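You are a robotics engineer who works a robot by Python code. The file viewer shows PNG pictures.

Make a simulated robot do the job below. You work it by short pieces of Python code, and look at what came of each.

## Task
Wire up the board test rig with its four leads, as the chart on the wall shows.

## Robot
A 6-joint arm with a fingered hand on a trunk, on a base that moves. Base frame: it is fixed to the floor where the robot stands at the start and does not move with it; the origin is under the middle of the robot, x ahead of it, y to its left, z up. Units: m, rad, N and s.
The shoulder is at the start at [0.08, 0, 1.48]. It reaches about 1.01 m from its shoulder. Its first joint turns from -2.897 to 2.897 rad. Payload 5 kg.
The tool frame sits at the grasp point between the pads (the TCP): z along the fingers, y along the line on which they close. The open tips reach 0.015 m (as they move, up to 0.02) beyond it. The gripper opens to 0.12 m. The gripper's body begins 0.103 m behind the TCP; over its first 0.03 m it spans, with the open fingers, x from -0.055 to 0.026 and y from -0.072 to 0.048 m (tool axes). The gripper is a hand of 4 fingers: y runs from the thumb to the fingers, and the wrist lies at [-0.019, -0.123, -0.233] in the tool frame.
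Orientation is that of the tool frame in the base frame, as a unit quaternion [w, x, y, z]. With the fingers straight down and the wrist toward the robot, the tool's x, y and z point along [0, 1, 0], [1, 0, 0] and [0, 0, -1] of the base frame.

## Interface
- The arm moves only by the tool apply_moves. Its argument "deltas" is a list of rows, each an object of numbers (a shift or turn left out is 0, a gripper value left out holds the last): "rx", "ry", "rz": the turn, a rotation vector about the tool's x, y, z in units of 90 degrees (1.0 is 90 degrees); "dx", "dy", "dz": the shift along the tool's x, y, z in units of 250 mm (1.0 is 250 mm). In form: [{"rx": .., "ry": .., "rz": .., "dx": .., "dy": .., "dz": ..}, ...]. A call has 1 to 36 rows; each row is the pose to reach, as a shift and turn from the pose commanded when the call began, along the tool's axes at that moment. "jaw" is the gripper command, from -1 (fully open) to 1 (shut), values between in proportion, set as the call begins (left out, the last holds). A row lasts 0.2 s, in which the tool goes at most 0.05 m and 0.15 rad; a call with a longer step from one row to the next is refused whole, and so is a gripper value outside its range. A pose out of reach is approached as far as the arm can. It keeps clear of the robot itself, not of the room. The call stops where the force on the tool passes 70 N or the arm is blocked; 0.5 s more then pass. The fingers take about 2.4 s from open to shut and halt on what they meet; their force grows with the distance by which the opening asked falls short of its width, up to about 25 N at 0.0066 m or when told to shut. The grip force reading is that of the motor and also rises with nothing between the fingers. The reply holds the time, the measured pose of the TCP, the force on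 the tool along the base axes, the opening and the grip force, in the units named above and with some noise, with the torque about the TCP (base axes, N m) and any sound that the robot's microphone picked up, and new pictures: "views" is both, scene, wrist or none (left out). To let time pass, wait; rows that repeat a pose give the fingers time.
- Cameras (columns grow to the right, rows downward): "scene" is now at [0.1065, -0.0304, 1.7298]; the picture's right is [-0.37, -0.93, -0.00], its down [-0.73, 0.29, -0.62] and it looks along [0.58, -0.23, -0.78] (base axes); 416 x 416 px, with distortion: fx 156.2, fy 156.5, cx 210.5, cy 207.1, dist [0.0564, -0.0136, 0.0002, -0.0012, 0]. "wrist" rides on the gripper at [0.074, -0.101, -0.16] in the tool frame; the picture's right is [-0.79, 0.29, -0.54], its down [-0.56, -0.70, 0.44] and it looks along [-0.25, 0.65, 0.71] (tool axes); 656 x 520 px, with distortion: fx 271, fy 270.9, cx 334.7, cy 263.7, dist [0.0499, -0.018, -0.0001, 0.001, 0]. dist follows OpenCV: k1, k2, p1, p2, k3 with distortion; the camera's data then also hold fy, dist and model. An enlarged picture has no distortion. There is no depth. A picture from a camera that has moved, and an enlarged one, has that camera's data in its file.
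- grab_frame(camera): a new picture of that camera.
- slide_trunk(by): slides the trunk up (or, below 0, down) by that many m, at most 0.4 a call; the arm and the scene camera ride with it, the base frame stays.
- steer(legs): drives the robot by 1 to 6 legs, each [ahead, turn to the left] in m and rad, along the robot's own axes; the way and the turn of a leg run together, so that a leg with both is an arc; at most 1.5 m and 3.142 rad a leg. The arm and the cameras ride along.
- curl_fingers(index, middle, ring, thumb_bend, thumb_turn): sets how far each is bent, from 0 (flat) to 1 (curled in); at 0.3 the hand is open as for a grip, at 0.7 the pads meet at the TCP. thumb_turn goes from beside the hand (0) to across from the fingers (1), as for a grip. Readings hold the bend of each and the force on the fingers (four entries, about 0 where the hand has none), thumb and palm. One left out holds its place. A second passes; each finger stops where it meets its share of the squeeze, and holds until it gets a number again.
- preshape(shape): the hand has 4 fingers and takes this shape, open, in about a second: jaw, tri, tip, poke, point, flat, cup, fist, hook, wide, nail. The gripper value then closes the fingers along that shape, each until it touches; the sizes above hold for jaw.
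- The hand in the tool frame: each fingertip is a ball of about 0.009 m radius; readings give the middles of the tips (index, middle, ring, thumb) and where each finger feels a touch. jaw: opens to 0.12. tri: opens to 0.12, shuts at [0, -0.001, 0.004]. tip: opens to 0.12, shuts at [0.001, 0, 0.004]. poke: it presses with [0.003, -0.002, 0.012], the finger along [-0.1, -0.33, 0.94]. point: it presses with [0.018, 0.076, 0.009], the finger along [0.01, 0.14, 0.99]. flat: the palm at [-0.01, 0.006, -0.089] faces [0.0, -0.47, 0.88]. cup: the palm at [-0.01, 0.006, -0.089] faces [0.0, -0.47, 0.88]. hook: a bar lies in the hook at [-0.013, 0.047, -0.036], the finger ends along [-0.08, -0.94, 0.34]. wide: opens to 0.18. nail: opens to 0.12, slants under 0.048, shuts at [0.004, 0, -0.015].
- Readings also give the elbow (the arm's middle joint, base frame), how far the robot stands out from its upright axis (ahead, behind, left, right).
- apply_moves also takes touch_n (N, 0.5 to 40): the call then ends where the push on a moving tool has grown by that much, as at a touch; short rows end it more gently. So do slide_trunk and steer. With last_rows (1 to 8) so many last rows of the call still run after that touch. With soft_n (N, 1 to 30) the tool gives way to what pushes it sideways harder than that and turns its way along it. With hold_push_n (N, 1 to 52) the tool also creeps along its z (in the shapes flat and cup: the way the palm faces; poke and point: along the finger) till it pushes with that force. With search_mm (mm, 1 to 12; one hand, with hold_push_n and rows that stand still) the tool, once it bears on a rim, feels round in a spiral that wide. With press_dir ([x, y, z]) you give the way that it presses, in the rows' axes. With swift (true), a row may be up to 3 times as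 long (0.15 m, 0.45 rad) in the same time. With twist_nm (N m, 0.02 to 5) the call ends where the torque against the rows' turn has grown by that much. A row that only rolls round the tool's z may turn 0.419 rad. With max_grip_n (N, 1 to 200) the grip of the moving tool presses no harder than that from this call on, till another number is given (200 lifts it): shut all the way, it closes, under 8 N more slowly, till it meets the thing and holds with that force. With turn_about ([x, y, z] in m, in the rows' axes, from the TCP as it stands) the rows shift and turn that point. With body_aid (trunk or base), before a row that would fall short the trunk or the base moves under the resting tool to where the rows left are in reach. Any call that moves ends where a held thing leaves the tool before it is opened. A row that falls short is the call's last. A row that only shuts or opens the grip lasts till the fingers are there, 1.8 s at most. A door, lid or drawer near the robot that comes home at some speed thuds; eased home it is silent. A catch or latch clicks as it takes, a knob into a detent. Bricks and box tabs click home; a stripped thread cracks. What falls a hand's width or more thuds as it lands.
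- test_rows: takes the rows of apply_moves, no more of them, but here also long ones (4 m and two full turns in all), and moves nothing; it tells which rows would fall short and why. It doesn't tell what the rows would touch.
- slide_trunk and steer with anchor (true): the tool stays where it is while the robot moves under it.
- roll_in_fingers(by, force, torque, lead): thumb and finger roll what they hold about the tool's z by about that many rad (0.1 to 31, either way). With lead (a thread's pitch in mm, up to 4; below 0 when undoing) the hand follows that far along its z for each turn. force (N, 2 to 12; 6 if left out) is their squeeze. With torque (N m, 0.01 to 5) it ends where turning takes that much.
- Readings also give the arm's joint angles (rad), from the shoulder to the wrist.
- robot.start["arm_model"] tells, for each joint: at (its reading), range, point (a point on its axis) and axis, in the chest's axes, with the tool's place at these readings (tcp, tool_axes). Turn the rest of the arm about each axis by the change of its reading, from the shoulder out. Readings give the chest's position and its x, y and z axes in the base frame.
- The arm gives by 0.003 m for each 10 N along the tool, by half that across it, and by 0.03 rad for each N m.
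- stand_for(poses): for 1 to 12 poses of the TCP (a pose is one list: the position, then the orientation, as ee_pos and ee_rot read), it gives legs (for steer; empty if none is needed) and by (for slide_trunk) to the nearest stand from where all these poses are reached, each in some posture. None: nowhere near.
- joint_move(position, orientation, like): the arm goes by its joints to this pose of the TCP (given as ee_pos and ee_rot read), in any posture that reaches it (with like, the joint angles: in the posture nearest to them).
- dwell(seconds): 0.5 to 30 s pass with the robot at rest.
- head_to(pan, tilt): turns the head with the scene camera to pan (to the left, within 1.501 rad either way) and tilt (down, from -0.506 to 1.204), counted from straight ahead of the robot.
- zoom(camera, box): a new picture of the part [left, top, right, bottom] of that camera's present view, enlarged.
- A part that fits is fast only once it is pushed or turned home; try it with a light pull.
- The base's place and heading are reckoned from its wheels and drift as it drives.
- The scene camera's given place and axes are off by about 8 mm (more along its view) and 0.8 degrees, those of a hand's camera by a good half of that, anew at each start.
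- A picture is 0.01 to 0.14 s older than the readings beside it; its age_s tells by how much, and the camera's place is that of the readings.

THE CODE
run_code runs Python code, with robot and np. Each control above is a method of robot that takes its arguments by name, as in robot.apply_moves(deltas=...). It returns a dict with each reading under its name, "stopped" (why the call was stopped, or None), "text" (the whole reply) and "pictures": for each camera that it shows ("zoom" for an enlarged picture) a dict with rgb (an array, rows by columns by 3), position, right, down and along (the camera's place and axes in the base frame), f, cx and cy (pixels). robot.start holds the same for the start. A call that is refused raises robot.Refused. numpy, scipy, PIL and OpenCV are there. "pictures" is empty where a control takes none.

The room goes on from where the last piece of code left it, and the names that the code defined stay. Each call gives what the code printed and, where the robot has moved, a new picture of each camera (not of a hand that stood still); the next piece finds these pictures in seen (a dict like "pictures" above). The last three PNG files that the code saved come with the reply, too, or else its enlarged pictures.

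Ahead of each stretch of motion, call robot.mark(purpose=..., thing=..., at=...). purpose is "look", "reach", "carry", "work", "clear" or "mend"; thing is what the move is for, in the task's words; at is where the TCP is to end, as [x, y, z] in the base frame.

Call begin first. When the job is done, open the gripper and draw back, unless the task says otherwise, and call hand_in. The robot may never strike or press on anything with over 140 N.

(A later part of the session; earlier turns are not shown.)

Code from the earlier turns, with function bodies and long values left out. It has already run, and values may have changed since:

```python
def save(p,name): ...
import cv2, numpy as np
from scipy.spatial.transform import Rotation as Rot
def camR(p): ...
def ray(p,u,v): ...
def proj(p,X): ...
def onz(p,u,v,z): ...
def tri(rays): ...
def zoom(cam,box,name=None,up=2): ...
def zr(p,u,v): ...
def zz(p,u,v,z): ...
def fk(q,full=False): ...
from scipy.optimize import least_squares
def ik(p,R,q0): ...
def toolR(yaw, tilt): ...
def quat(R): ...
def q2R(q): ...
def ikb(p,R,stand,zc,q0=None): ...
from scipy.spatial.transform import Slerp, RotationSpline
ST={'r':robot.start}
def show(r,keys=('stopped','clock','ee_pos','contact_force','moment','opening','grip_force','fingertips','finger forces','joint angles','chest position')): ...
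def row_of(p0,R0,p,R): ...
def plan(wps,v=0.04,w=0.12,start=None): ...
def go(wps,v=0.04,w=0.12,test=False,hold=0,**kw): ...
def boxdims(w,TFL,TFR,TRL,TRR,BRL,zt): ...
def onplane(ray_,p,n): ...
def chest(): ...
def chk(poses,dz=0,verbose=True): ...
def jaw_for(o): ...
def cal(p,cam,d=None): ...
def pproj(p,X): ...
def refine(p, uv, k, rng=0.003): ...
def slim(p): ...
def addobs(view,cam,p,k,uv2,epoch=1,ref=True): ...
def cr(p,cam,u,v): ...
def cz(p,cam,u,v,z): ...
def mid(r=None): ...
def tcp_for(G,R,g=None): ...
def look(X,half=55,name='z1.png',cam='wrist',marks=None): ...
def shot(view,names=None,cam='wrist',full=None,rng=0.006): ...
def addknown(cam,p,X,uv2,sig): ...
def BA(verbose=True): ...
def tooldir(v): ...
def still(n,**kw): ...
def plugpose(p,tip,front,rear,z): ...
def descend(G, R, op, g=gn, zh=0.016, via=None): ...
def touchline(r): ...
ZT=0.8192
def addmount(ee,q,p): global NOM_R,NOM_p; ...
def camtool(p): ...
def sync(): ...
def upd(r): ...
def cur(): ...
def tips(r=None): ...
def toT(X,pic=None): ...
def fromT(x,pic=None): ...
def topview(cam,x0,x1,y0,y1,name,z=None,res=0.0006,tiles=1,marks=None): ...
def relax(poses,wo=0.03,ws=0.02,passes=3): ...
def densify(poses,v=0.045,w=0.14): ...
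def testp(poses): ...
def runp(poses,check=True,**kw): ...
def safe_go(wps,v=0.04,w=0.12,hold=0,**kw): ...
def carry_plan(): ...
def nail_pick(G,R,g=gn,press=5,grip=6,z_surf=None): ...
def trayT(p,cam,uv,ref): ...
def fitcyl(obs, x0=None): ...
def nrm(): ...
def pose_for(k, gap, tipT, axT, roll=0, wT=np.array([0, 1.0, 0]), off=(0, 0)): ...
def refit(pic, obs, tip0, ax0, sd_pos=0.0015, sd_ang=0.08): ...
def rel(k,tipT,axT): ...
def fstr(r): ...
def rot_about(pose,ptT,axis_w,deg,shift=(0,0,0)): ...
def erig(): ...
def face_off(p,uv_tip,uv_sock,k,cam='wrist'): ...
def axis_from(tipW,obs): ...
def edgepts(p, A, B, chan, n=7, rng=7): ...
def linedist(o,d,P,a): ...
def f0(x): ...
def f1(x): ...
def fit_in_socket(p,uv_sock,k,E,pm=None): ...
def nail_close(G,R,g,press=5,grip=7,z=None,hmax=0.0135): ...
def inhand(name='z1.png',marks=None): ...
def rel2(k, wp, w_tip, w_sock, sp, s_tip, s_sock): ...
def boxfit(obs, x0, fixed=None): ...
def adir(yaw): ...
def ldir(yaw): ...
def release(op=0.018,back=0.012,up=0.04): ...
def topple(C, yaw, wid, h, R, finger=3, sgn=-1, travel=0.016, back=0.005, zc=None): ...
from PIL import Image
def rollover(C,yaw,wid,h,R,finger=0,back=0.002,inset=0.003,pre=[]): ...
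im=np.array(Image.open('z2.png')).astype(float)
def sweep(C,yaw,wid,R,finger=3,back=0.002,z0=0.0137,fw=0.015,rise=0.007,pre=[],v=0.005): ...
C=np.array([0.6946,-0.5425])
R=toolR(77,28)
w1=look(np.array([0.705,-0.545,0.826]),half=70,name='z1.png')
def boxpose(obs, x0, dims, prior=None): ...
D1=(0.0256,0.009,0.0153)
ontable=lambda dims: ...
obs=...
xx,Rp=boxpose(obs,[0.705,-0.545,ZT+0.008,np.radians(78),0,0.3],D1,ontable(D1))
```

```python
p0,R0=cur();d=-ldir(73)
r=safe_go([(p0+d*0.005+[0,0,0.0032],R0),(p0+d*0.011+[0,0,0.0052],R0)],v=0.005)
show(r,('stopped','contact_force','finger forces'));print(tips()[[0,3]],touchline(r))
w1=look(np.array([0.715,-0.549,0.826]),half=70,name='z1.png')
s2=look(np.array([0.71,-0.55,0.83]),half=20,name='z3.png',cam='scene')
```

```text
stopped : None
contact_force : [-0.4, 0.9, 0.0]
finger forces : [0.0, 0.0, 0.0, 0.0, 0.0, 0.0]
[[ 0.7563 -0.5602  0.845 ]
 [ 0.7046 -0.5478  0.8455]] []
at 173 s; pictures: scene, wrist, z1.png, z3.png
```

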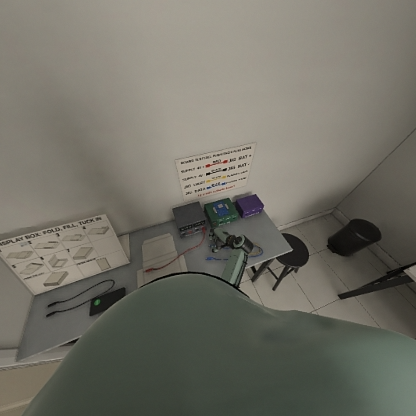

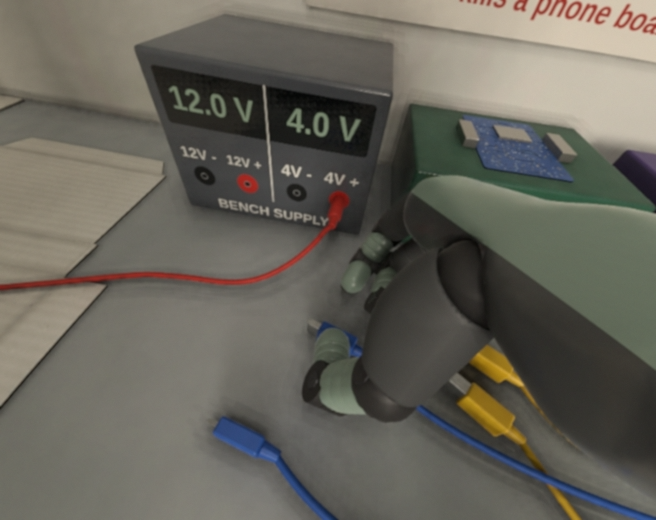

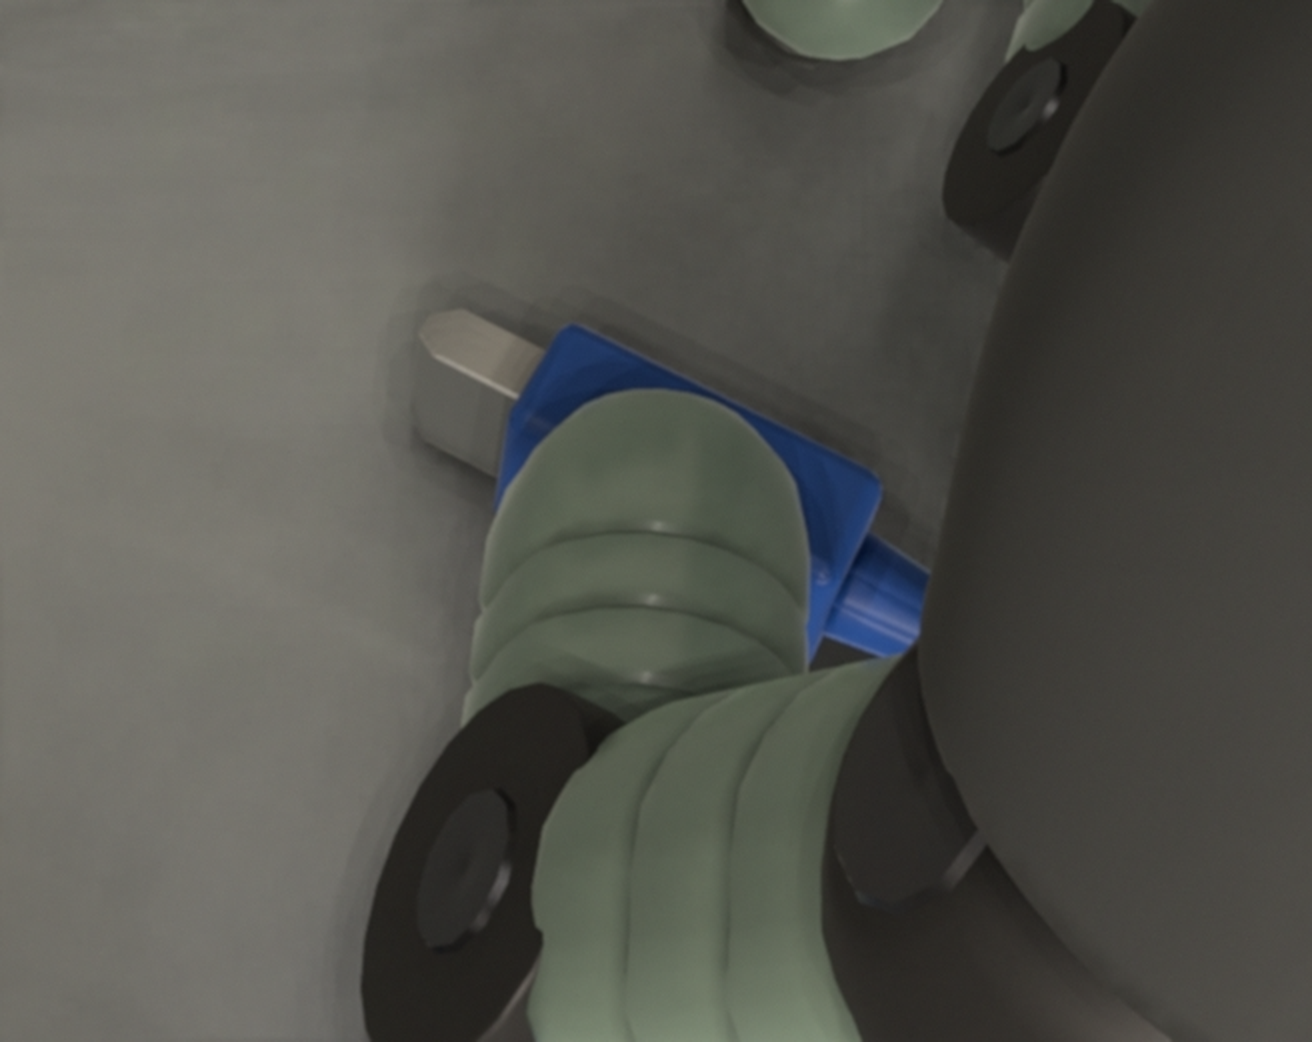

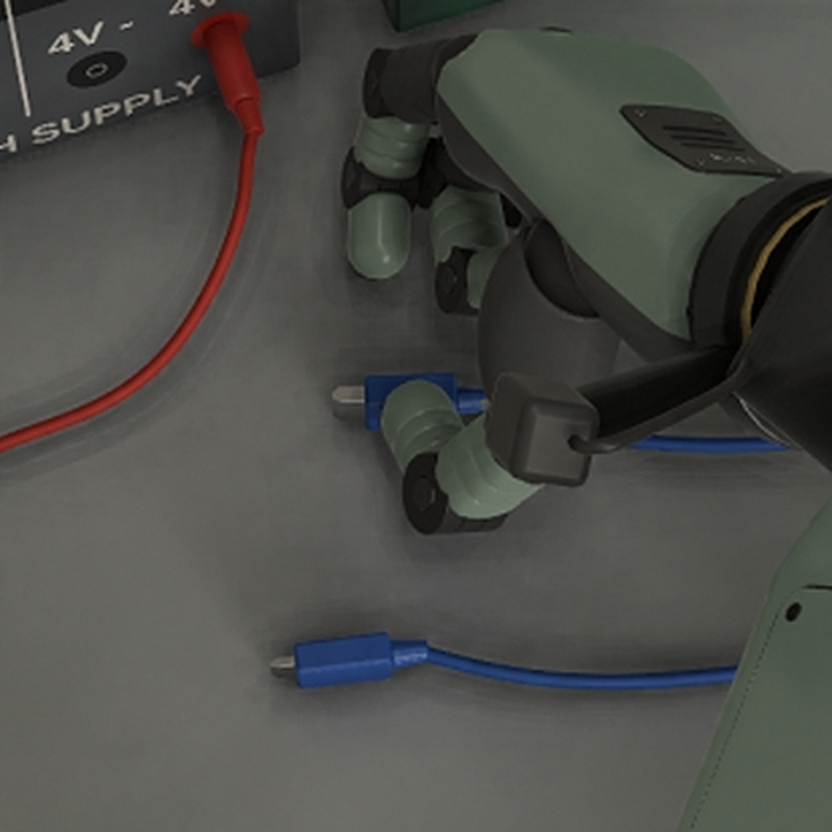

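```python
obs=[(w1,'wrist',(511,408),(1,1,1)),(w1,'wrist',(568,321),(1,-1,1)),(w1,'wrist',(885,480),(-1,-1,1)),(w1,'wrist',(832,576),(-1,1,1))]
xx,Rp=boxpose(obs,[0.715,-0.55,ZT+0.008,np.radians(70),0,0.0],D1,ontable(D1))
print((tips()[3]-xx[:3])@Rp*1e3)
L=[]
for k,v in list(globals().items()):
    if isinstance(v,dict) and 'rgb' in v and 'position' in v:
        o=np.array(v['position']);a=np.array(v['along']);t=(ZT-o[2])/a[2] if a[2]<-0.05 else 0
        L.append((k,v['rgb'].shape[:2],round(v['f']),o.round(2),(o+a*t).round(2)[:2]))
for l in L: print(*l)
```

```text
centre [ 0.7159 -0.5506] z-ZT 8.7 yaw,pitch,roll [66.7 -2.4  7.8] rms 0.22
[-2.6649 13.7387 15.8009]
v (520, 656) 271 [-0.02 -0.52  1.21] [ 0.34 -0.65]
s0a (416, 416) 933 [ 0.11 -0.03  1.73] [ 0.78 -0.3 ]
w0a (521, 656) 904 [-0.02 -0.52  1.21] [ 0.34 -0.65]
S (416, 416) 156 [ 0.11 -0.03  1.73] [ 0.78 -0.3 ]
wA (521, 656) 994 [ 0.61 -0.54  1.  ] [ 0.77 -0.54]
wB (521, 656) 1192 [ 0.27 -0.85  1.21] [ 0.63 -1.  ]
sA (416, 416) 934 [ 0.37 -0.39  1.69] [ 1.01 -0.67]
wC (521, 656) 1662 [ 0.27 -0.85  1.21] [ 0.63 -1.  ]
wD (521, 656) 1651 [ 0.27 -0.85  1.21] [ 0.63 -1.  ]
w (521, 656) 1192 [ 0.27 -0.85  1.21] [ 0.63 -1.  ]
W (520, 656) 271 [ 0.52 -0.8   1.14] [ 0.7  -1.02]
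wE (521, 656) 657 [ 0.52 -0.8   1.14] [ 0.7  -1.02]
wF (521, 656) 715 [ 0.52 -0.8   1.14] [ 0.7  -1.02]
sC (416, 416) 1316 [ 0.37 -0.39  1.73] [ 1.03 -0.68]
wG (521, 656) 1116 [ 0.74 -0.77  1.03] [ 0.7  -0.95]
wH (521, 656) 510 [ 0.74 -0.77  1.03] [ 0.7  -0.95]
wI (521, 656) 1274 [ 0.61 -0.54  1.  ] [ 0.77 -0.54]
sD (416, 416) 664 [ 0.37 -0.39  1.8 ] [ 1.09 -0.71]
w_grab (521, 656) 1486 [ 0.74 -0.77  1.01] [ 0.71 -0.93]
W0 (520, 656) 271 [-0.02 -0.52  1.21] [ 0.34 -0.65]
wJ (521, 656) 1274 [ 0.81 -0.44  1.02] [ 0.81 -0.62]
p_ (520, 656) 271 [ 0.76 -0.8   1.02] [ 0.68 -0.95]
sE (416, 416) 2572 [ 0.37 -0.39  1.8 ] [ 1.09 -0.71]
wK (521, 656) 1017 [ 0.89 -0.45  1.01] [ 0.81 -0.62]
wJ2 (521, 656) 1486 [ 0.54 -0.61  1.3 ] [ 0.76 -1.29]
sE2 (416, 416) 1817 [ 0.37 -0.39  1.8 ] [ 1.09 -0.71]
wJ3 (521, 656) 1486 [ 0.56 -0.6   1.38] [ 0.96 -1.59]
sE3 (416, 416) 1813 [ 0.37 -0.39  1.8 ] [ 1.09 -0.71]
wJ4 (521, 656) 1486 [ 0.5  -0.62  1.41] [ 1.1  -0.98]
sE4 (416, 416) 1817 [ 0.37 -0.39  1.8 ] [ 1.09 -0.71]
sD2 (416, 416) 1632 [ 0.37 -0.39  1.8 ] [ 1.09 -0.71]
wS (521, 656) 1290 [ 0.5  -0.62  1.41] [ 1.1  -0.98]
wj (521, 656) 1486 [ 0.5  -0.62  1.41] [ 1.1  -0.98]
se (416, 416) 1817 [ 0.37 -0.39  1.8 ] [ 1.09 -0.71]
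w1 (521, 656) 1274 [ 0.63 -0.54  1.01] [ 0.8  -0.54]
w2 (521, 656) 2967 [ 0.6  -0.53  1.01] [ 0.76 -0.54]
wL (521, 656) 1152 [ 0.67 -0.47  1.4 ] [ 1.22 -1.13]
wBl (521, 656) 1209 [ 0.64 -0.51  1.04] [ 0.84 -0.53]
wYl (521, 656) 1391 [ 0.64 -0.51  1.04] [ 0.84 -0.53]
wJb (521, 656) 2974 [ 0.8  -0.44  1.02] [ 0.8  -0.62]
s2 (416, 416) 1629 [ 0.37 -0.39  1.69] [ 1.01 -0.67]
at 173 s; pictures: none, as the robot has not moved
```

```python
C=np.array([0.7150,-0.5503]);yw=67;R=toolR(70,28);d=-ldir(yw)
tip=np.array([0.005,0.052,0.005])
B=np.array([C[0],C[1],ZT])+d*0.003-adir(yw)*0.002
P1=tcp_for(B+[0,0,0.034],R,tip);p0,R0=cur()
robot.mark(purpose='reach',thing='blue lead, wide plug (to roll it flat)',at=[float(x) for x in P1])
r=safe_go([(p0+(P1-p0)*[0.2,0.2,0.75],R),(P1,R)],v=0.012,jaw=jaw_for(0.085))
show(r,('stopped','opening','contact_force','finger forces','fingertips'));print(tips())
w1=look(np.array([0.715,-0.55,0.835]),half=70,name='z1.png')
s2=look(np.array([0.70,-0.55,0.83]),half=25,name='z3.png',cam='scene')
```

```text
stopped : None
opening : 0.0839
contact_force : [0.4, -0.4, -0.4]
finger forces : [0.0, 0.0, 0.0, 0.0, 0.0, 0.0]
fingertips : [[-0.0007, 0.0518, 0.0057], [-0.0122, -0.004, -0.0556], [-0.0326, -0.0087, -0.0664], [0.0003, -0.0534, 0.0034]]
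[[ 0.716  -0.5593  0.8501]
 [ 0.6504 -0.5766  0.8991]
 [ 0.6382 -0.5967  0.8993]
 [ 0.6171 -0.5237  0.8526]]
at 175 s; pictures: scene, wrist, z1.png, z3.png
```

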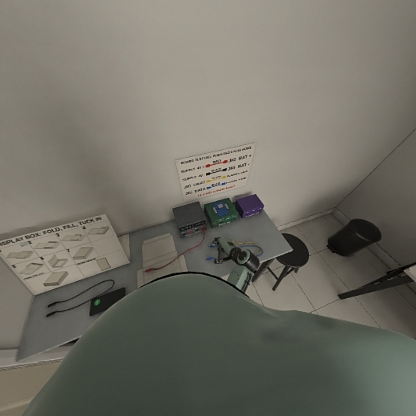

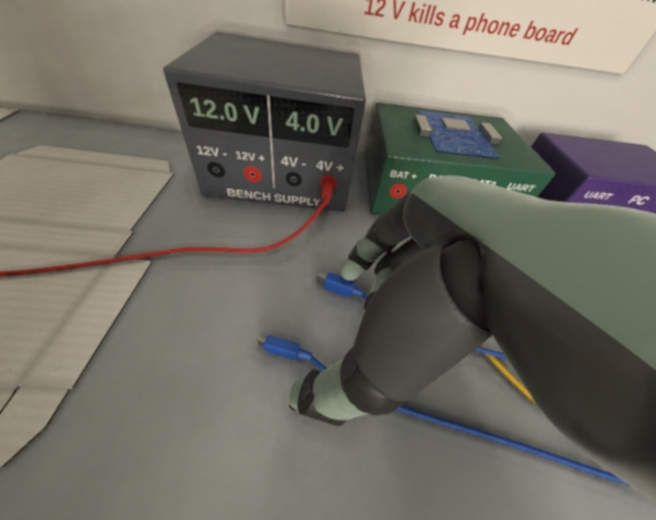

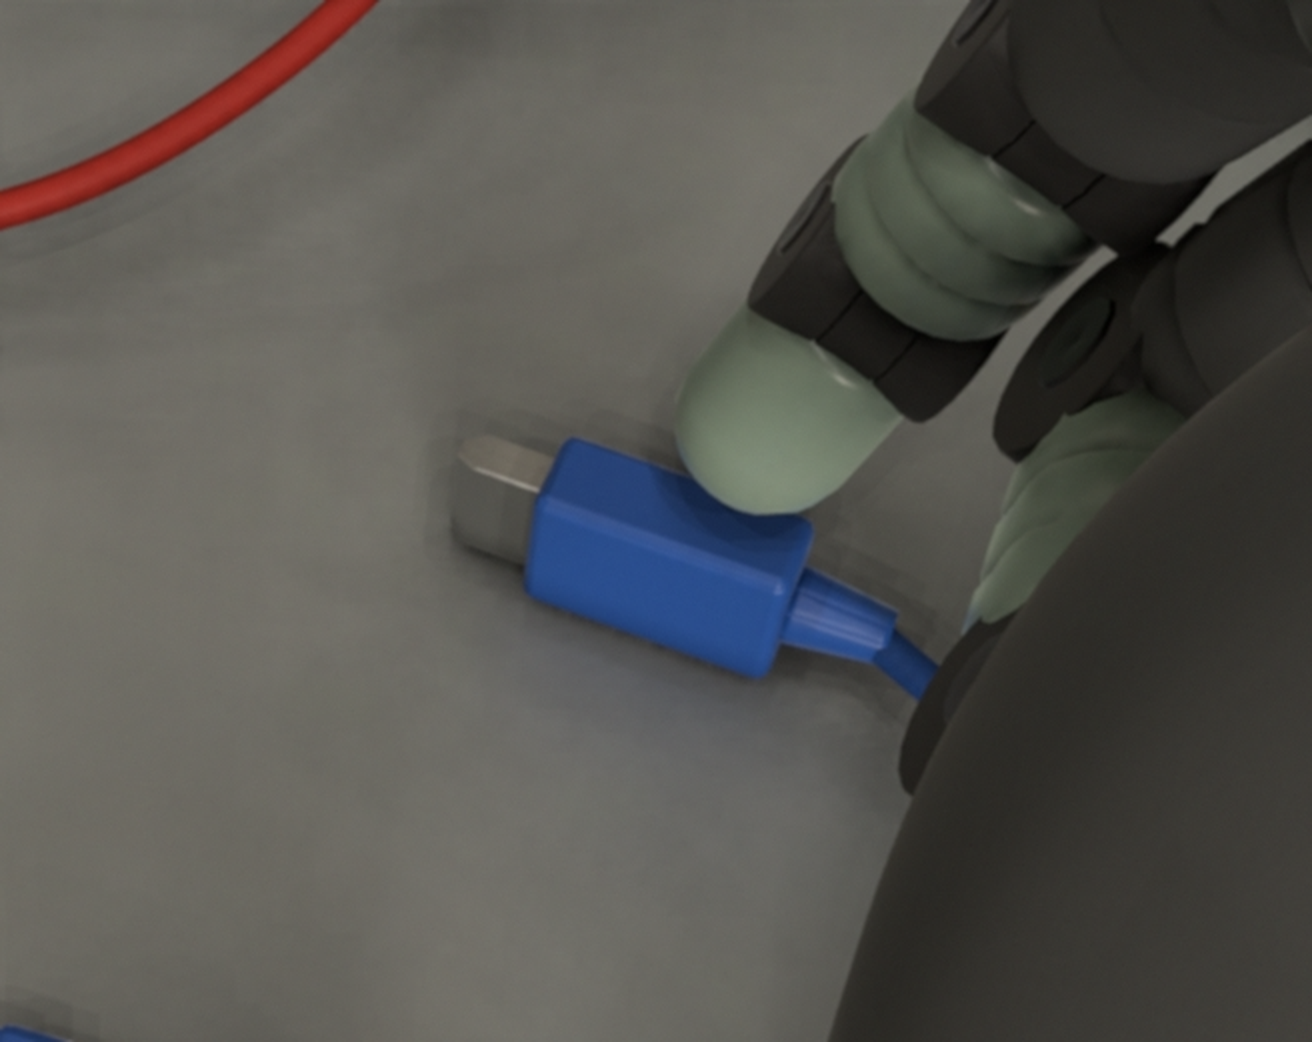

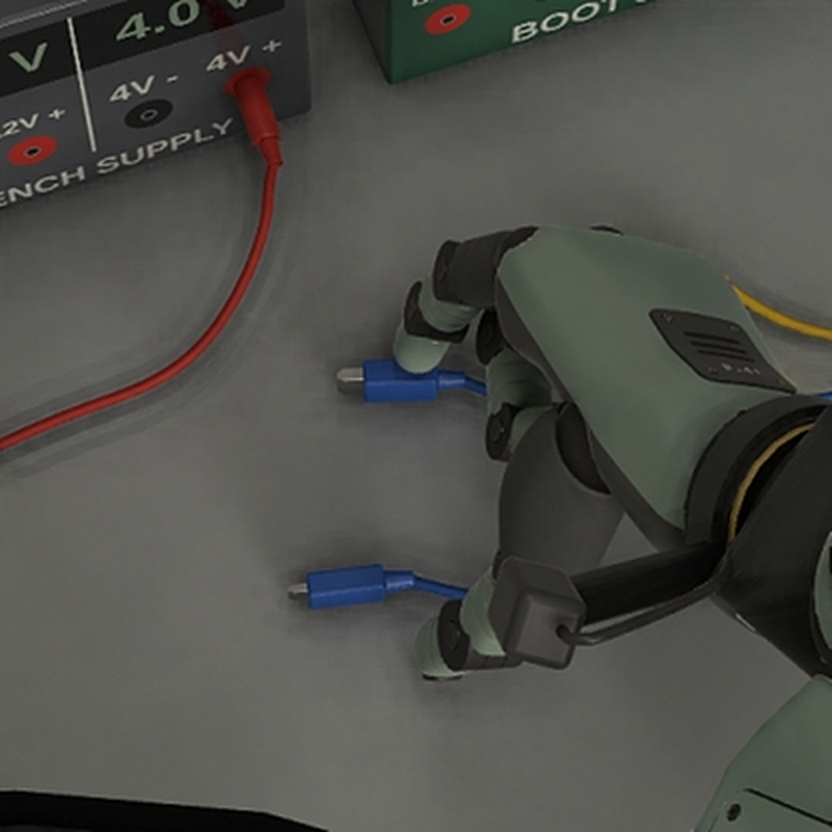

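```python
obs=[(w1,'wrist',(537,495),(1,1,1)),(w1,'wrist',(567,435),(1,-1,1)),(w1,'wrist',(816,521),(-1,-1,1)),(w1,'wrist',(788,590),(-1,1,1)),(w1,'wrist',(523,594),(1,1,-1)),(w1,'wrist',(763,682),(-1,1,-1))]
xx,Rp=boxpose(obs,[0.715,-0.55,ZT+0.008,np.radians(70),0,0.0],D1,ontable(D1))
print('ball in plug frame',(tips()[0]-xx[:3])@Rp*1e3)
p,R=camtool(w1)
for nm,uv,xs in (('ballc',(764,428),[-0.0007]),('dip',(795,228),[0.008,0.010,0.012]),('pip',(978,5),[0.01])):
    for x in xs:
        X=onplane(cr(w1,'wrist',*uv),p+R@[x,0,0],R[:,0]);print(nm,toT(X,w1)*1e3)
for nm,a,b in (('ball',(764,428),(419,349)),('dip',(795,228),(412,298))):
    X,e=tri([cr(w1,'wrist',*a),cr(s2,'scene',*b)]);print(nm,toT(X,w1)*1e3,e)
w2=look(tips()[0]+[0,0,-0.003],half=28,name='z2.png')
s3=look(tips()[0],half=12,name='z3.png',cam='scene')
```

```text
centre [ 0.7167 -0.552 ] z-ZT 7.8 yaw,pitch,roll [67.  -0.6  1.1] rms 0.35
ball in plug frame [-7.1824 -1.819  23.1208]
ballc [-0.7    51.4669  7.8041]
dip [ 8.     63.605  -3.2368]
dip [10.     58.3871 -8.069 ]
dip [ 12.      53.1692 -12.9012]
pip [ 10.      72.2821 -28.8038]
ball [-0.3367 50.8689  7.2704] [0.0001, 0.0001]
dip [ 7.7008 63.5659 -3.6364] [0.0005, 0.0005]
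at 175 s; pictures: z2.png, z3.png
```

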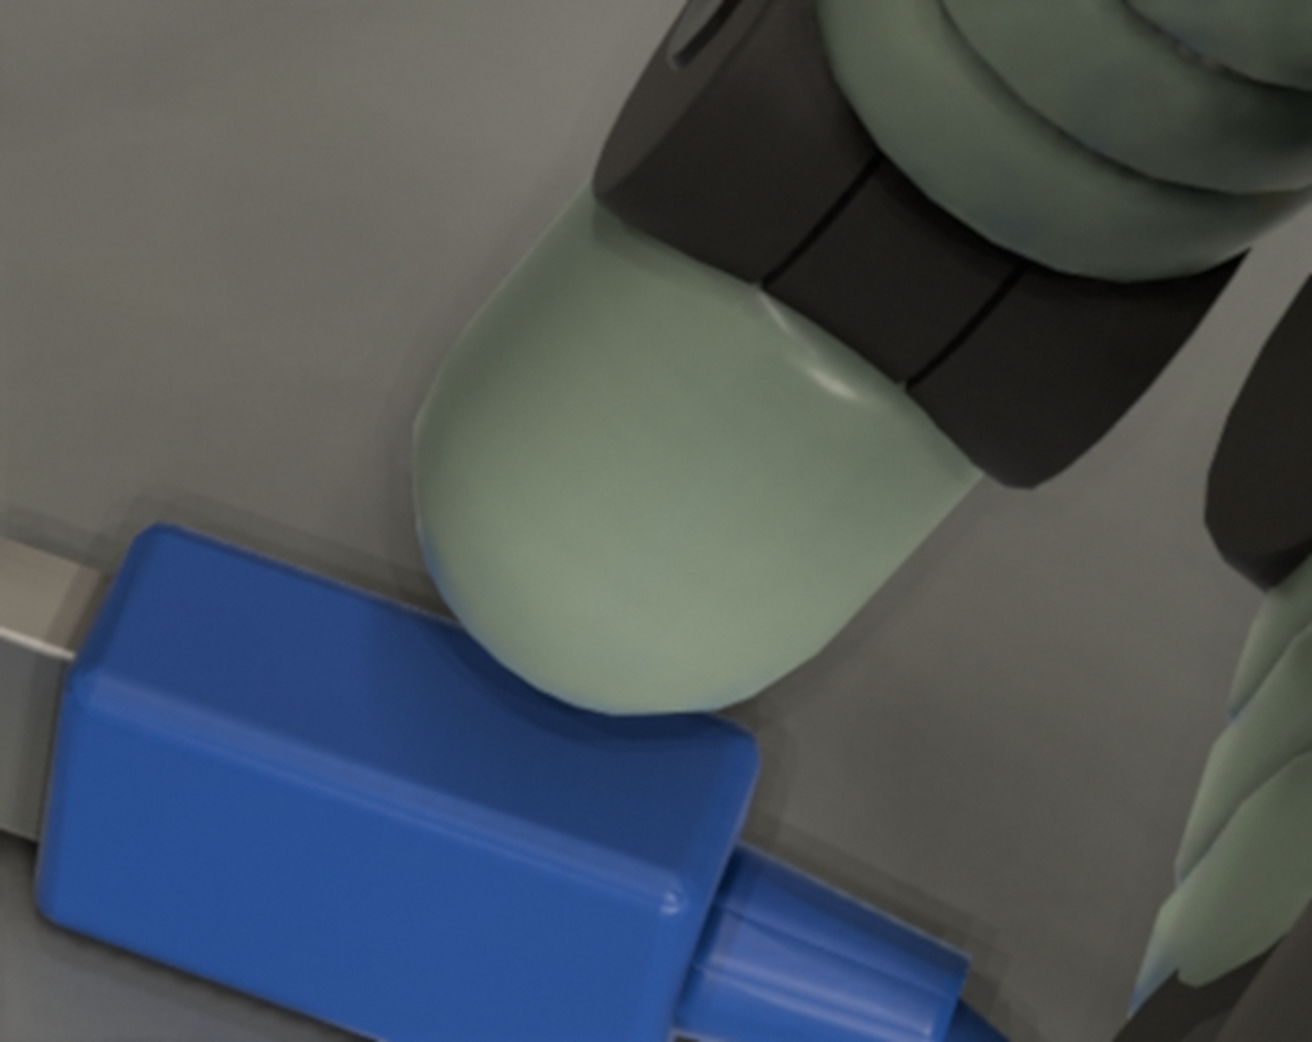

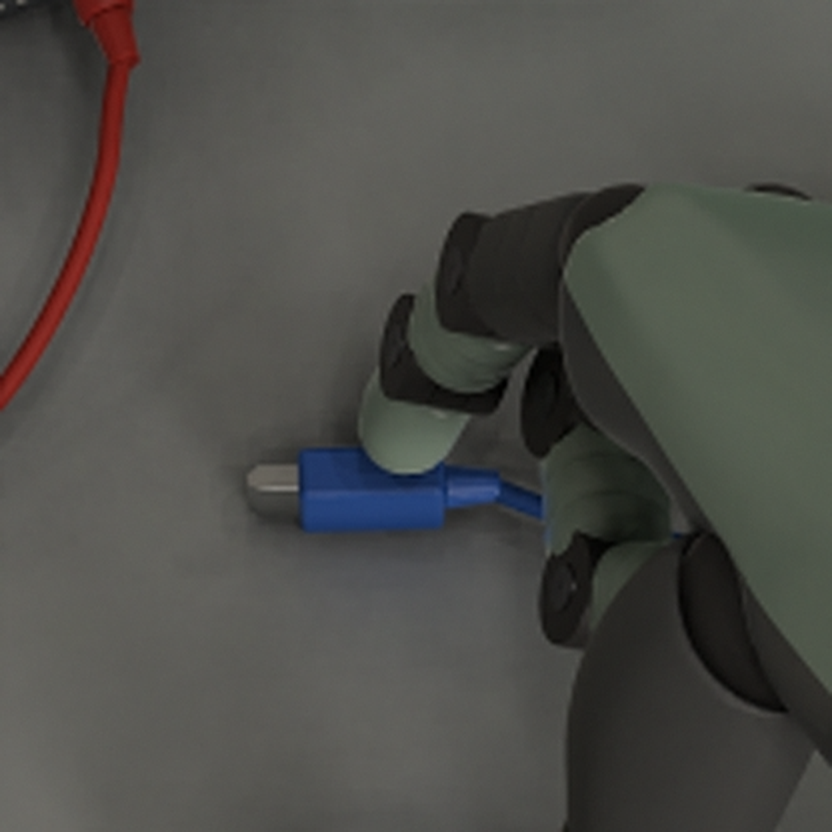

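```python
r=upd(robot.preshape(shape='point'))
show(r,('stopped','opening','contact_force','finger forces','fingertips'));print(tips())
w1=look(tips()[0]+[-0.01,0,-0.01],half=60,name='z1.png')
s2=look(np.array([0.70,-0.55,0.83]),half=22,name='z3.png',cam='scene')
```

```text
stopped : None
opening : 0.0
contact_force : [0.0, 0.5, 0.5]
finger forces : [0.1, 0.1, 0.0, 0.0, 0.0, 0.0]
fingertips : [[0.0183, 0.0776, -0.0013], [-0.0127, -0.0091, -0.0617], [-0.0334, -0.0113, -0.0691], [0.0211, 0.0396, -0.0316]]
[[ 0.7446 -0.555   0.8651]
 [ 0.6443 -0.5776  0.9043]
 [ 0.6348 -0.5973  0.9013]
 [ 0.705  -0.5529  0.8932]]
at 176 s; pictures: scene, wrist, z1.png, z3.png
```

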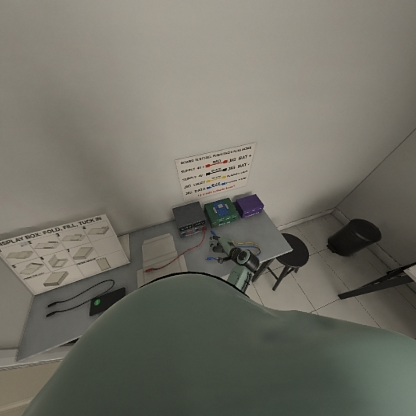

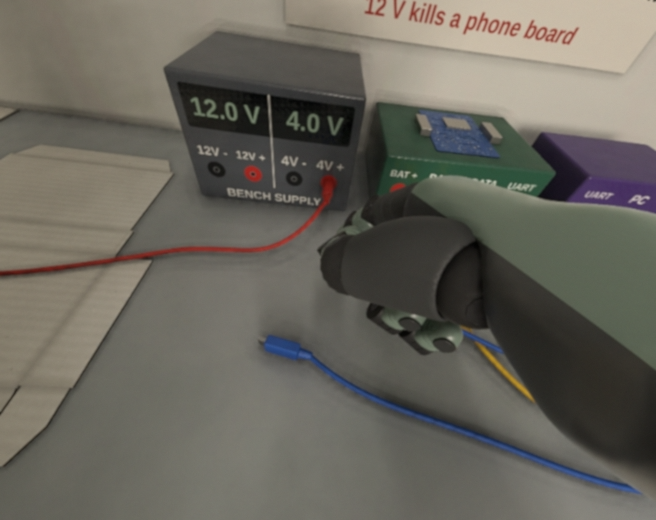

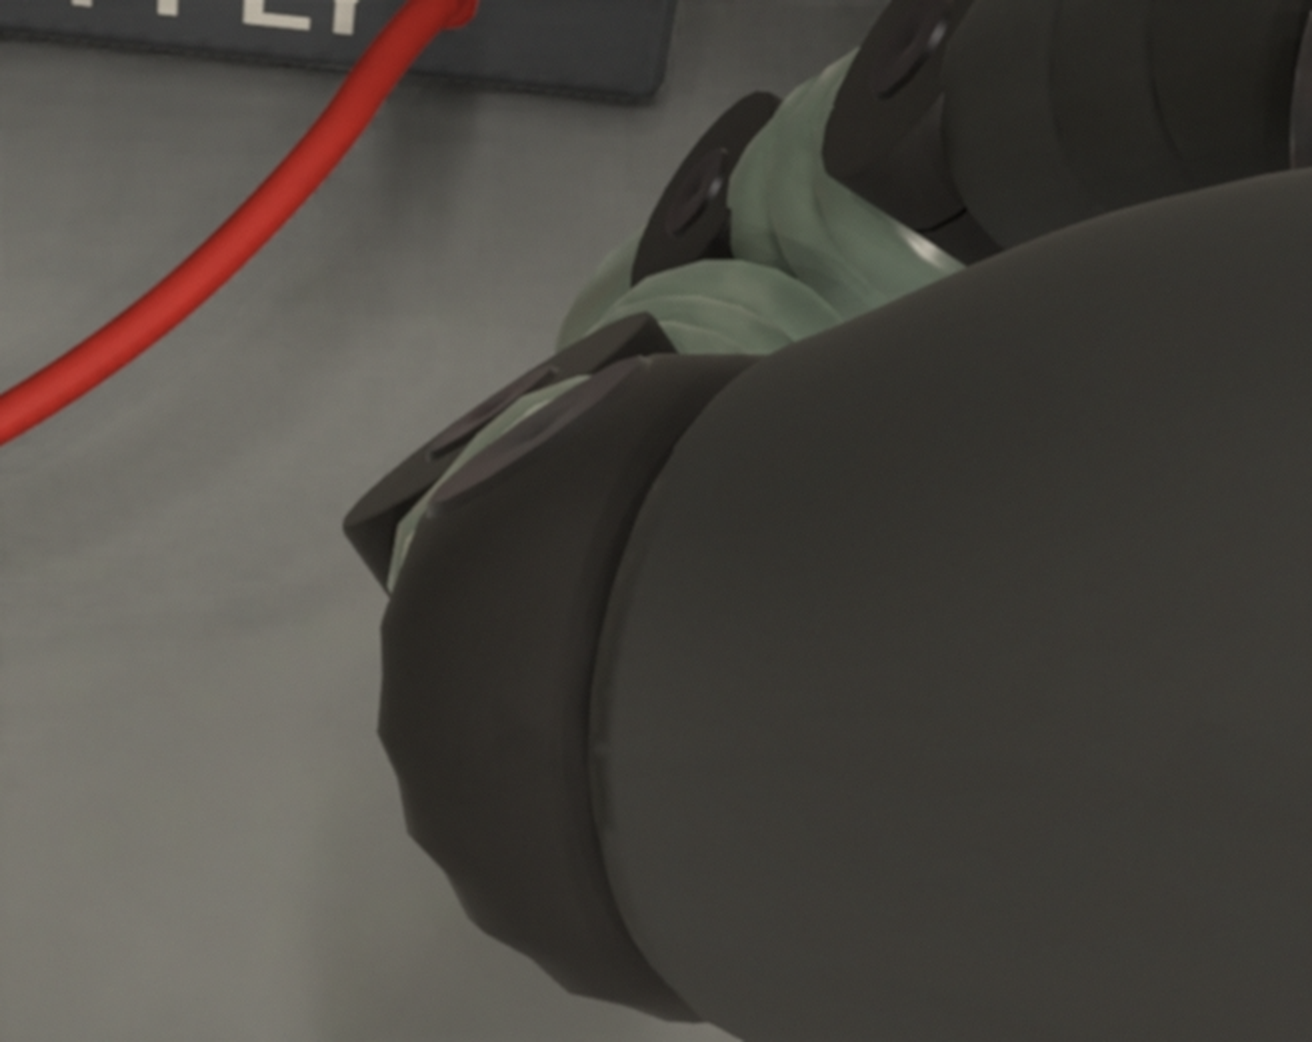

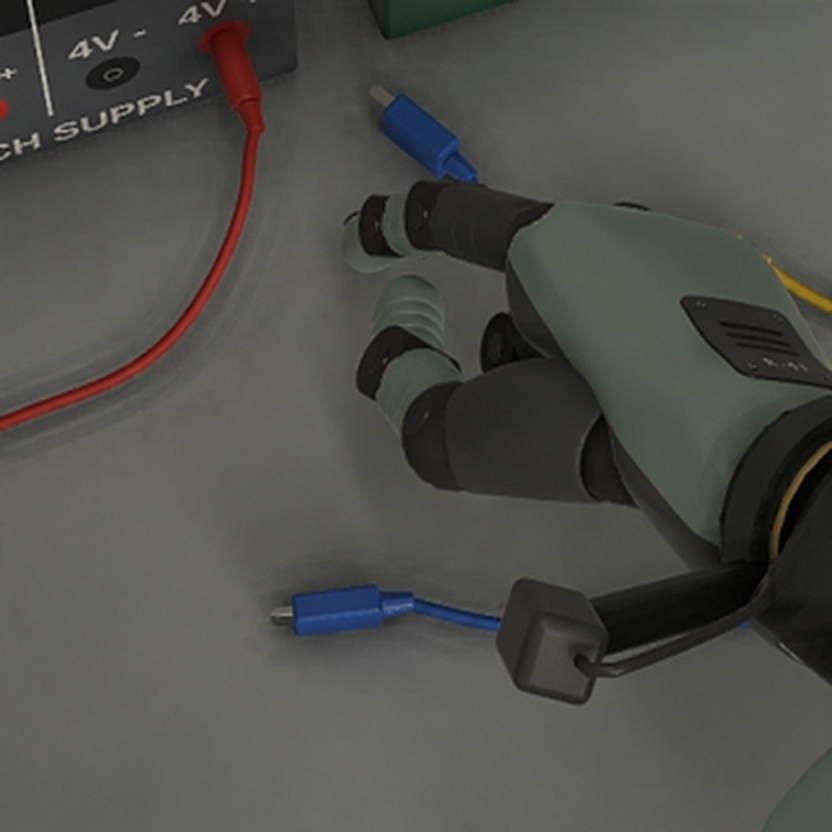

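```python
X=cz(s2,'scene',420,137,ZT+0.008);print(X)
s3=look(X,half=12,name='z3.png',cam='scene')
sB=topview('scene',0.52,0.86,-0.95,-0.42,'z2.png',res=0.0005,tiles=2)
print(ST['r']['text'])
```

```text
[ 0.7898 -0.5916  0.8272]
clock: 176.3
ee_pos: [0.6653, -0.5423, 0.8556]
ee_rot: [-0.137, 0.794, 0.559, 0.196]
contact_force: [0.0, 0.5, 0.5]
moment: [0.0, -0.01, -0.01]
opening: 0.0
grip_force: 0.1
shape: point
bend: [0.27, 0.97, 0.98, 1.0, 0.6]
finger forces: [0.1, 0.1, 0.0, 0.0, 0.0, 0.0]
fingertips: [[0.0183, 0.0776, -0.0013], [-0.0127, -0.0091, -0.0617], [-0.0334, -0.0113, -0.0691], [0.0211, 0.0396, -0.0316]]
joint angles: [0.956, -0.185, 0.0, 1.915, 0.726, -1.428, -0.476]
elbow: [0.3213, -0.3313, 1.0376]
trunk travel left (down, up): [-0.723, 0.117]
robot x, y, heading: [0.2622, -0.3621, -0.04]
stands out: [0.502, 0.296, 0.338, 0.338]
chest position: [0.2619, -0.3609, 1.4445]
chest axes: [[0.9993, -0.0366, 0.0001], [0.0366, 0.9993, 0.0], [-0.0001, 0.0, 1.0]]
head pan, tilt: [-0.374, 0.899]
at 176 s; pictures: z3.png, z2.png
```

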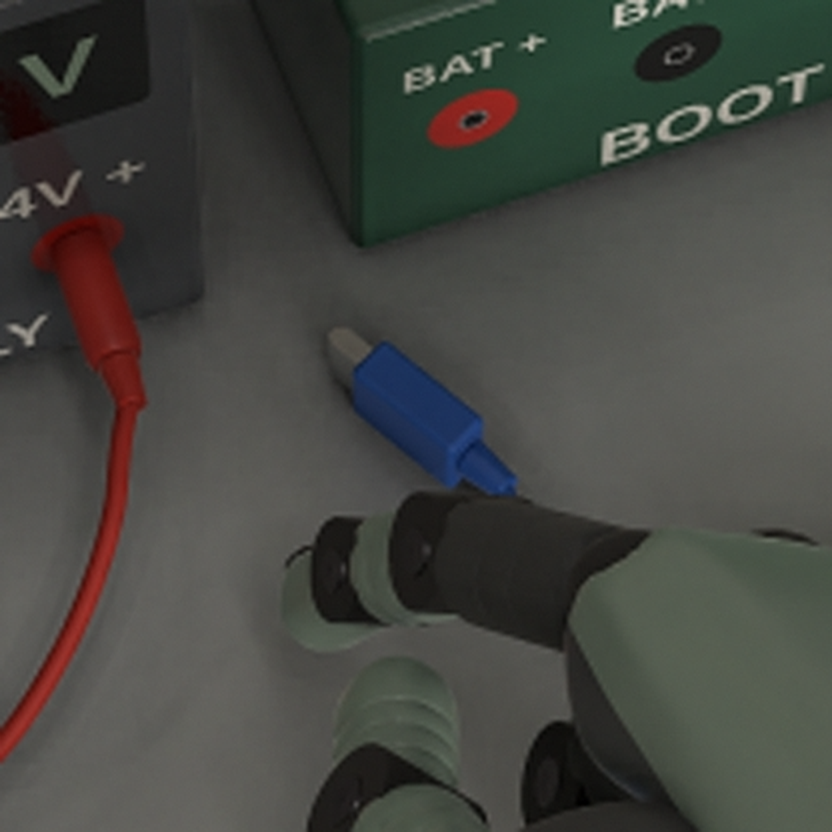

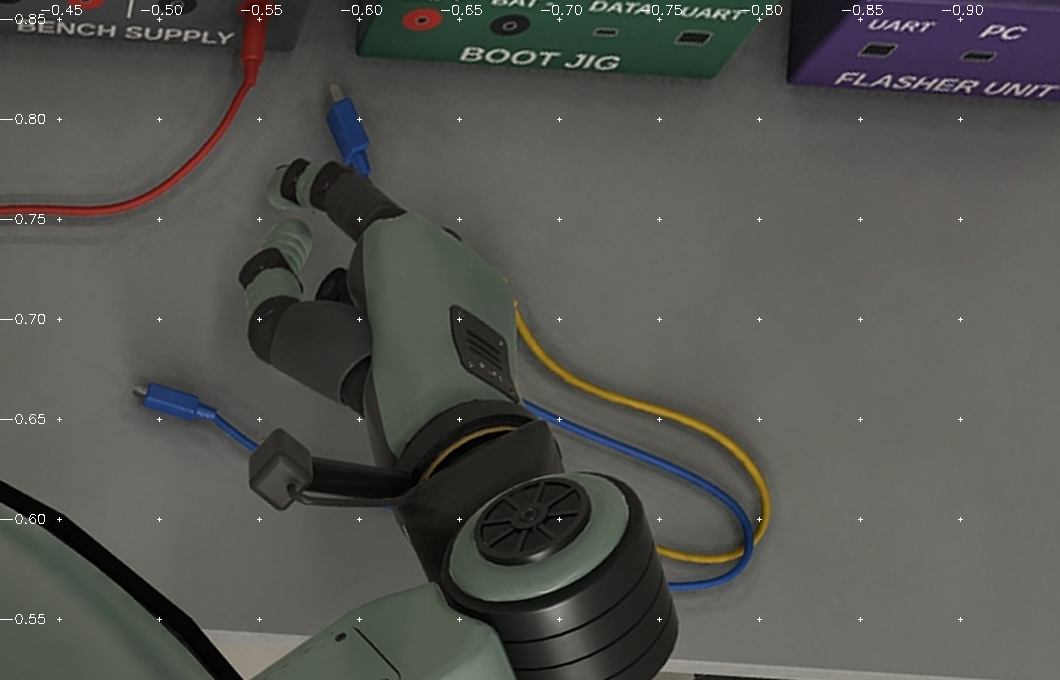

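```python
s3=look(X,half=6,name='z3.png',cam='scene')
s4=look(X,half=35,name='z2.png',cam='scene')
s4=zoom('scene',[208,205,243,240])
print(s3['f'],s4['f'])
```

```text
2571.7 1861.5
at 176 s; pictures: z3.png, z2.png
```

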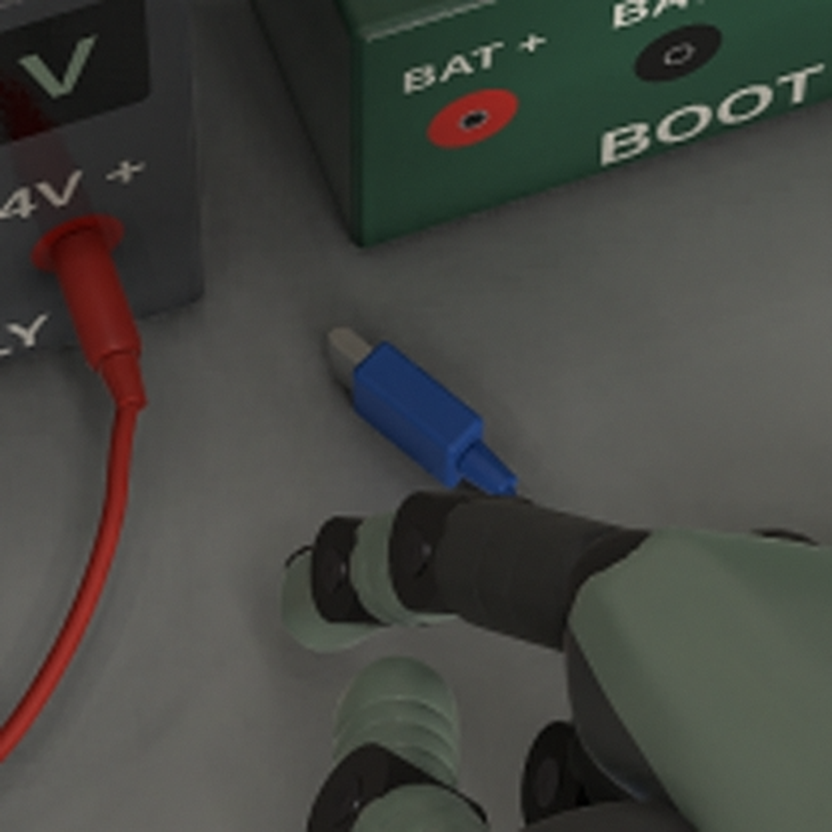

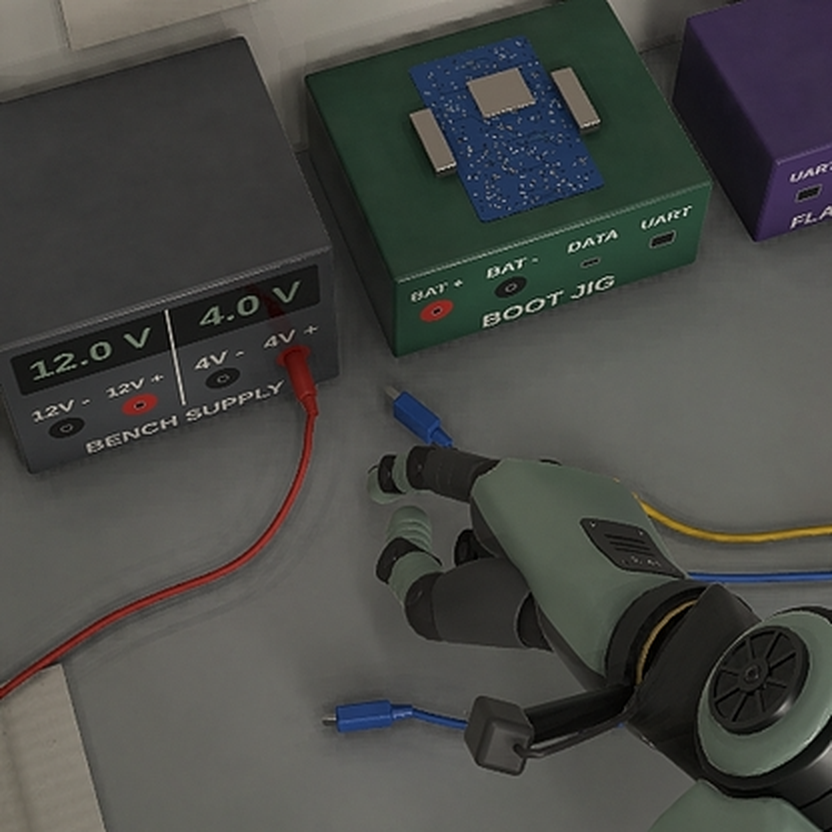

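```python
obs=[(s3,'scene',(353,367),(1,1,1)),(s3,'scene',(386,340),(1,-1,1)),(s3,'scene',(484,419),(-1,-1,1)),(s3,'scene',(450,448),(-1,1,1)),(s3,'scene',(449,489),(-1,1,-1)),(s3,'scene',(352,409),(1,1,-1))]
xx,Rp=boxpose(obs,[0.79,-0.592,ZT+0.008,np.radians(20),0,0.0],D1,ontable(D1))
C=xx[:2];yw=np.degrees(xx[3]);d=-ldir(yw);R=toolR(yw+4,28);tip=np.array(ST['r']['fingertips'][0])
B=np.array([C[0],C[1],ZT])+d*0.001-adir(yw)*0.002
P1=tcp_for(B+[0,0,0.036],R,tip);p0,R0=cur()
print(P1,p0,testp(plan([(P1,R)],v=0.03)))
```

```text
centre [ 0.79   -0.5919] z-ZT 8.2 yaw,pitch,roll [22.1 -1.8  2.1] rms 0.21
[ 0.7404 -0.5307  0.8455] [ 0.6663 -0.5433  0.8555] would fall short: row 5, 6, 7, 8 (row 5: the arm would meet the robot's body; short by 0.006 m and 0.052 rad; the last pose is in reach with the trunk moved by -0.1 m; with body_aid the robot looks for a place from which the rows are in reach)
at 176 s; pictures: scene, wrist
```

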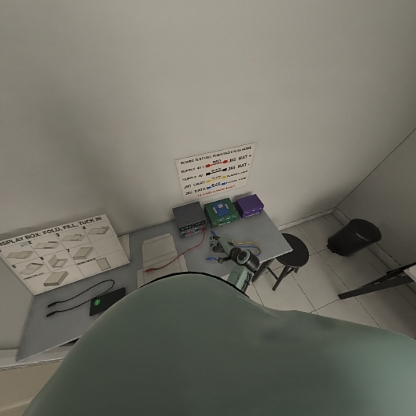

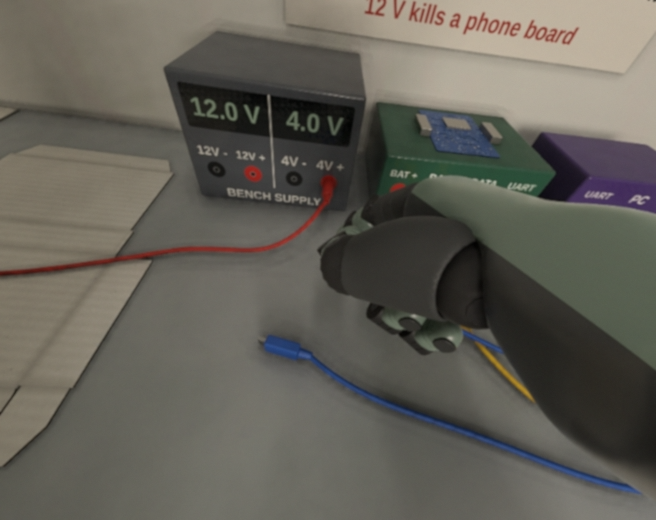

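```python
for dy,tl in ((4,20),(4,14),(4,8),(12,20),(12,14)):
    R=toolR(yw+dy,tl);P1=tcp_for(B+[0,0,0.036],R,tip)
    ps=plan([(P1,R),(P1-[0,0,0.012],R),(P1-[0,0,0.012]+d*0.02,R)],v=0.03)
    print(dy,tl,testp(ps));chk(ps)
```

```text
4 20 every row is in reach
n 9 worst 0.0 min [ 0.34 -0.26  1.93 -0.23 -1.36 -0.4 ] max [ 0.91 -0.2   2.01  0.69 -1.02  0.89] end [ 0.38 -0.23  1.94 -0.21 -1.02  0.86]
4 14 every row is in reach
n 10 worst 0.0 min [ 0.28 -0.25  1.94 -0.33 -1.37 -0.4 ] max [ 0.91 -0.19  2.02  0.68 -1.09  0.91] end [ 0.33 -0.19  1.94 -0.3  -1.13  0.87]
4 8 every row is in reach
n 10 worst 0.0 min [ 0.22 -0.24  1.92 -0.41 -1.37 -0.4 ] max [ 0.9  -0.15  2.03  0.67 -1.13  0.91] end [ 0.27 -0.15  1.92 -0.38 -1.24  0.87]
12 20 every row is in reach
n 8 worst 0.0 min [ 0.45 -0.27  1.93 -0.04 -1.36 -0.4 ] max [ 0.91 -0.2   2.    0.68 -0.98  0.6 ] end [ 0.5  -0.23  1.94 -0.01 -0.99  0.56]
12 14 every row is in reach
n 8 worst 0.0 min [ 0.39 -0.24  1.94 -0.16 -1.36 -0.4 ] max [ 0.9  -0.2   2.02  0.67 -1.08  0.64] end [ 0.43 -0.2   1.95 -0.14 -1.08  0.61]
at 176 s; pictures: scene, wrist
```

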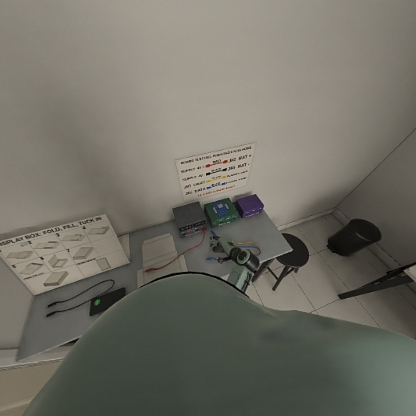

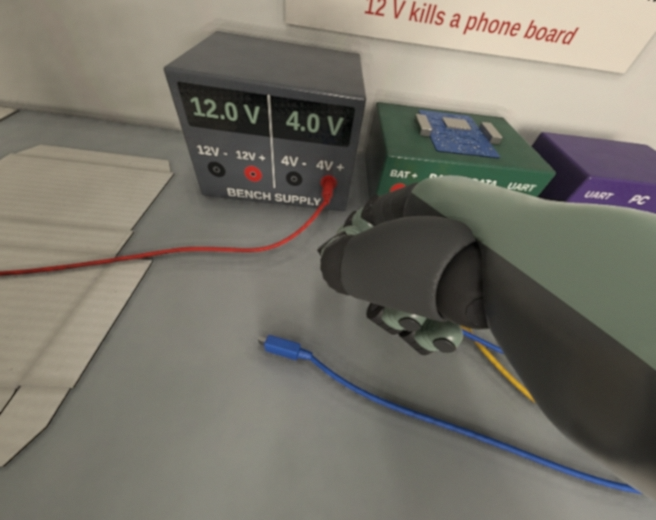

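```python
R=toolR(yw+4,20);P1=tcp_for(B+[0,0,0.033],R,tip)
robot.mark(purpose='reach',thing='blue lead, wide plug (to roll it flat)',at=[float(x) for x in P1-[0,0,0.009]])
Rm=Slerp([0,1],Rot.from_matrix([R0,R]))(0.7).as_matrix()
r=safe_go([(tcp_for(tips()[0]*0.25+0.75*(B+[0,0,0.046]),Rm,tip),Rm),(P1,R)],v=0.03)
print('ball in plug frame',(tips()[0]-xx[:3])@Rp*1e3,r['fingertips'][0])
s3=look(X,half=12,name='z3.png',cam='scene')
```

```text
Traceback (most recent call last):
  File "code98", line 4, in <module>
    r=safe_go([(tcp_for(tips()[0]*0.25+0.75*(B+[0,0,0.046]),Rm,tip),Rm),(P1,R)],v=0.03)
  File "code46", line 42, in safe_go
    poses=plan(wps,v,w);return runp(poses+[poses[-1]]*hold,**kw)
                               ~~~~^^^^^^^^^^^^^^^^^^^^^^^^^^^^^
  File "code46", line 34, in runp
    if 'every row is in reach' not in t: raise RuntimeError(t)
                                         ^^^^^^^^^^^^^^^^^^^^^
RuntimeError: would fall short: row 5, 6, 7, 8 (row 5: the arm would meet the robot's body; short by 0.006 m and 0.052 rad; another posture of the arm reaches the last pose; with body_aid the robot looks for a place from which the rows are in reach)
at 176 s; pictures: scene, wrist
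```

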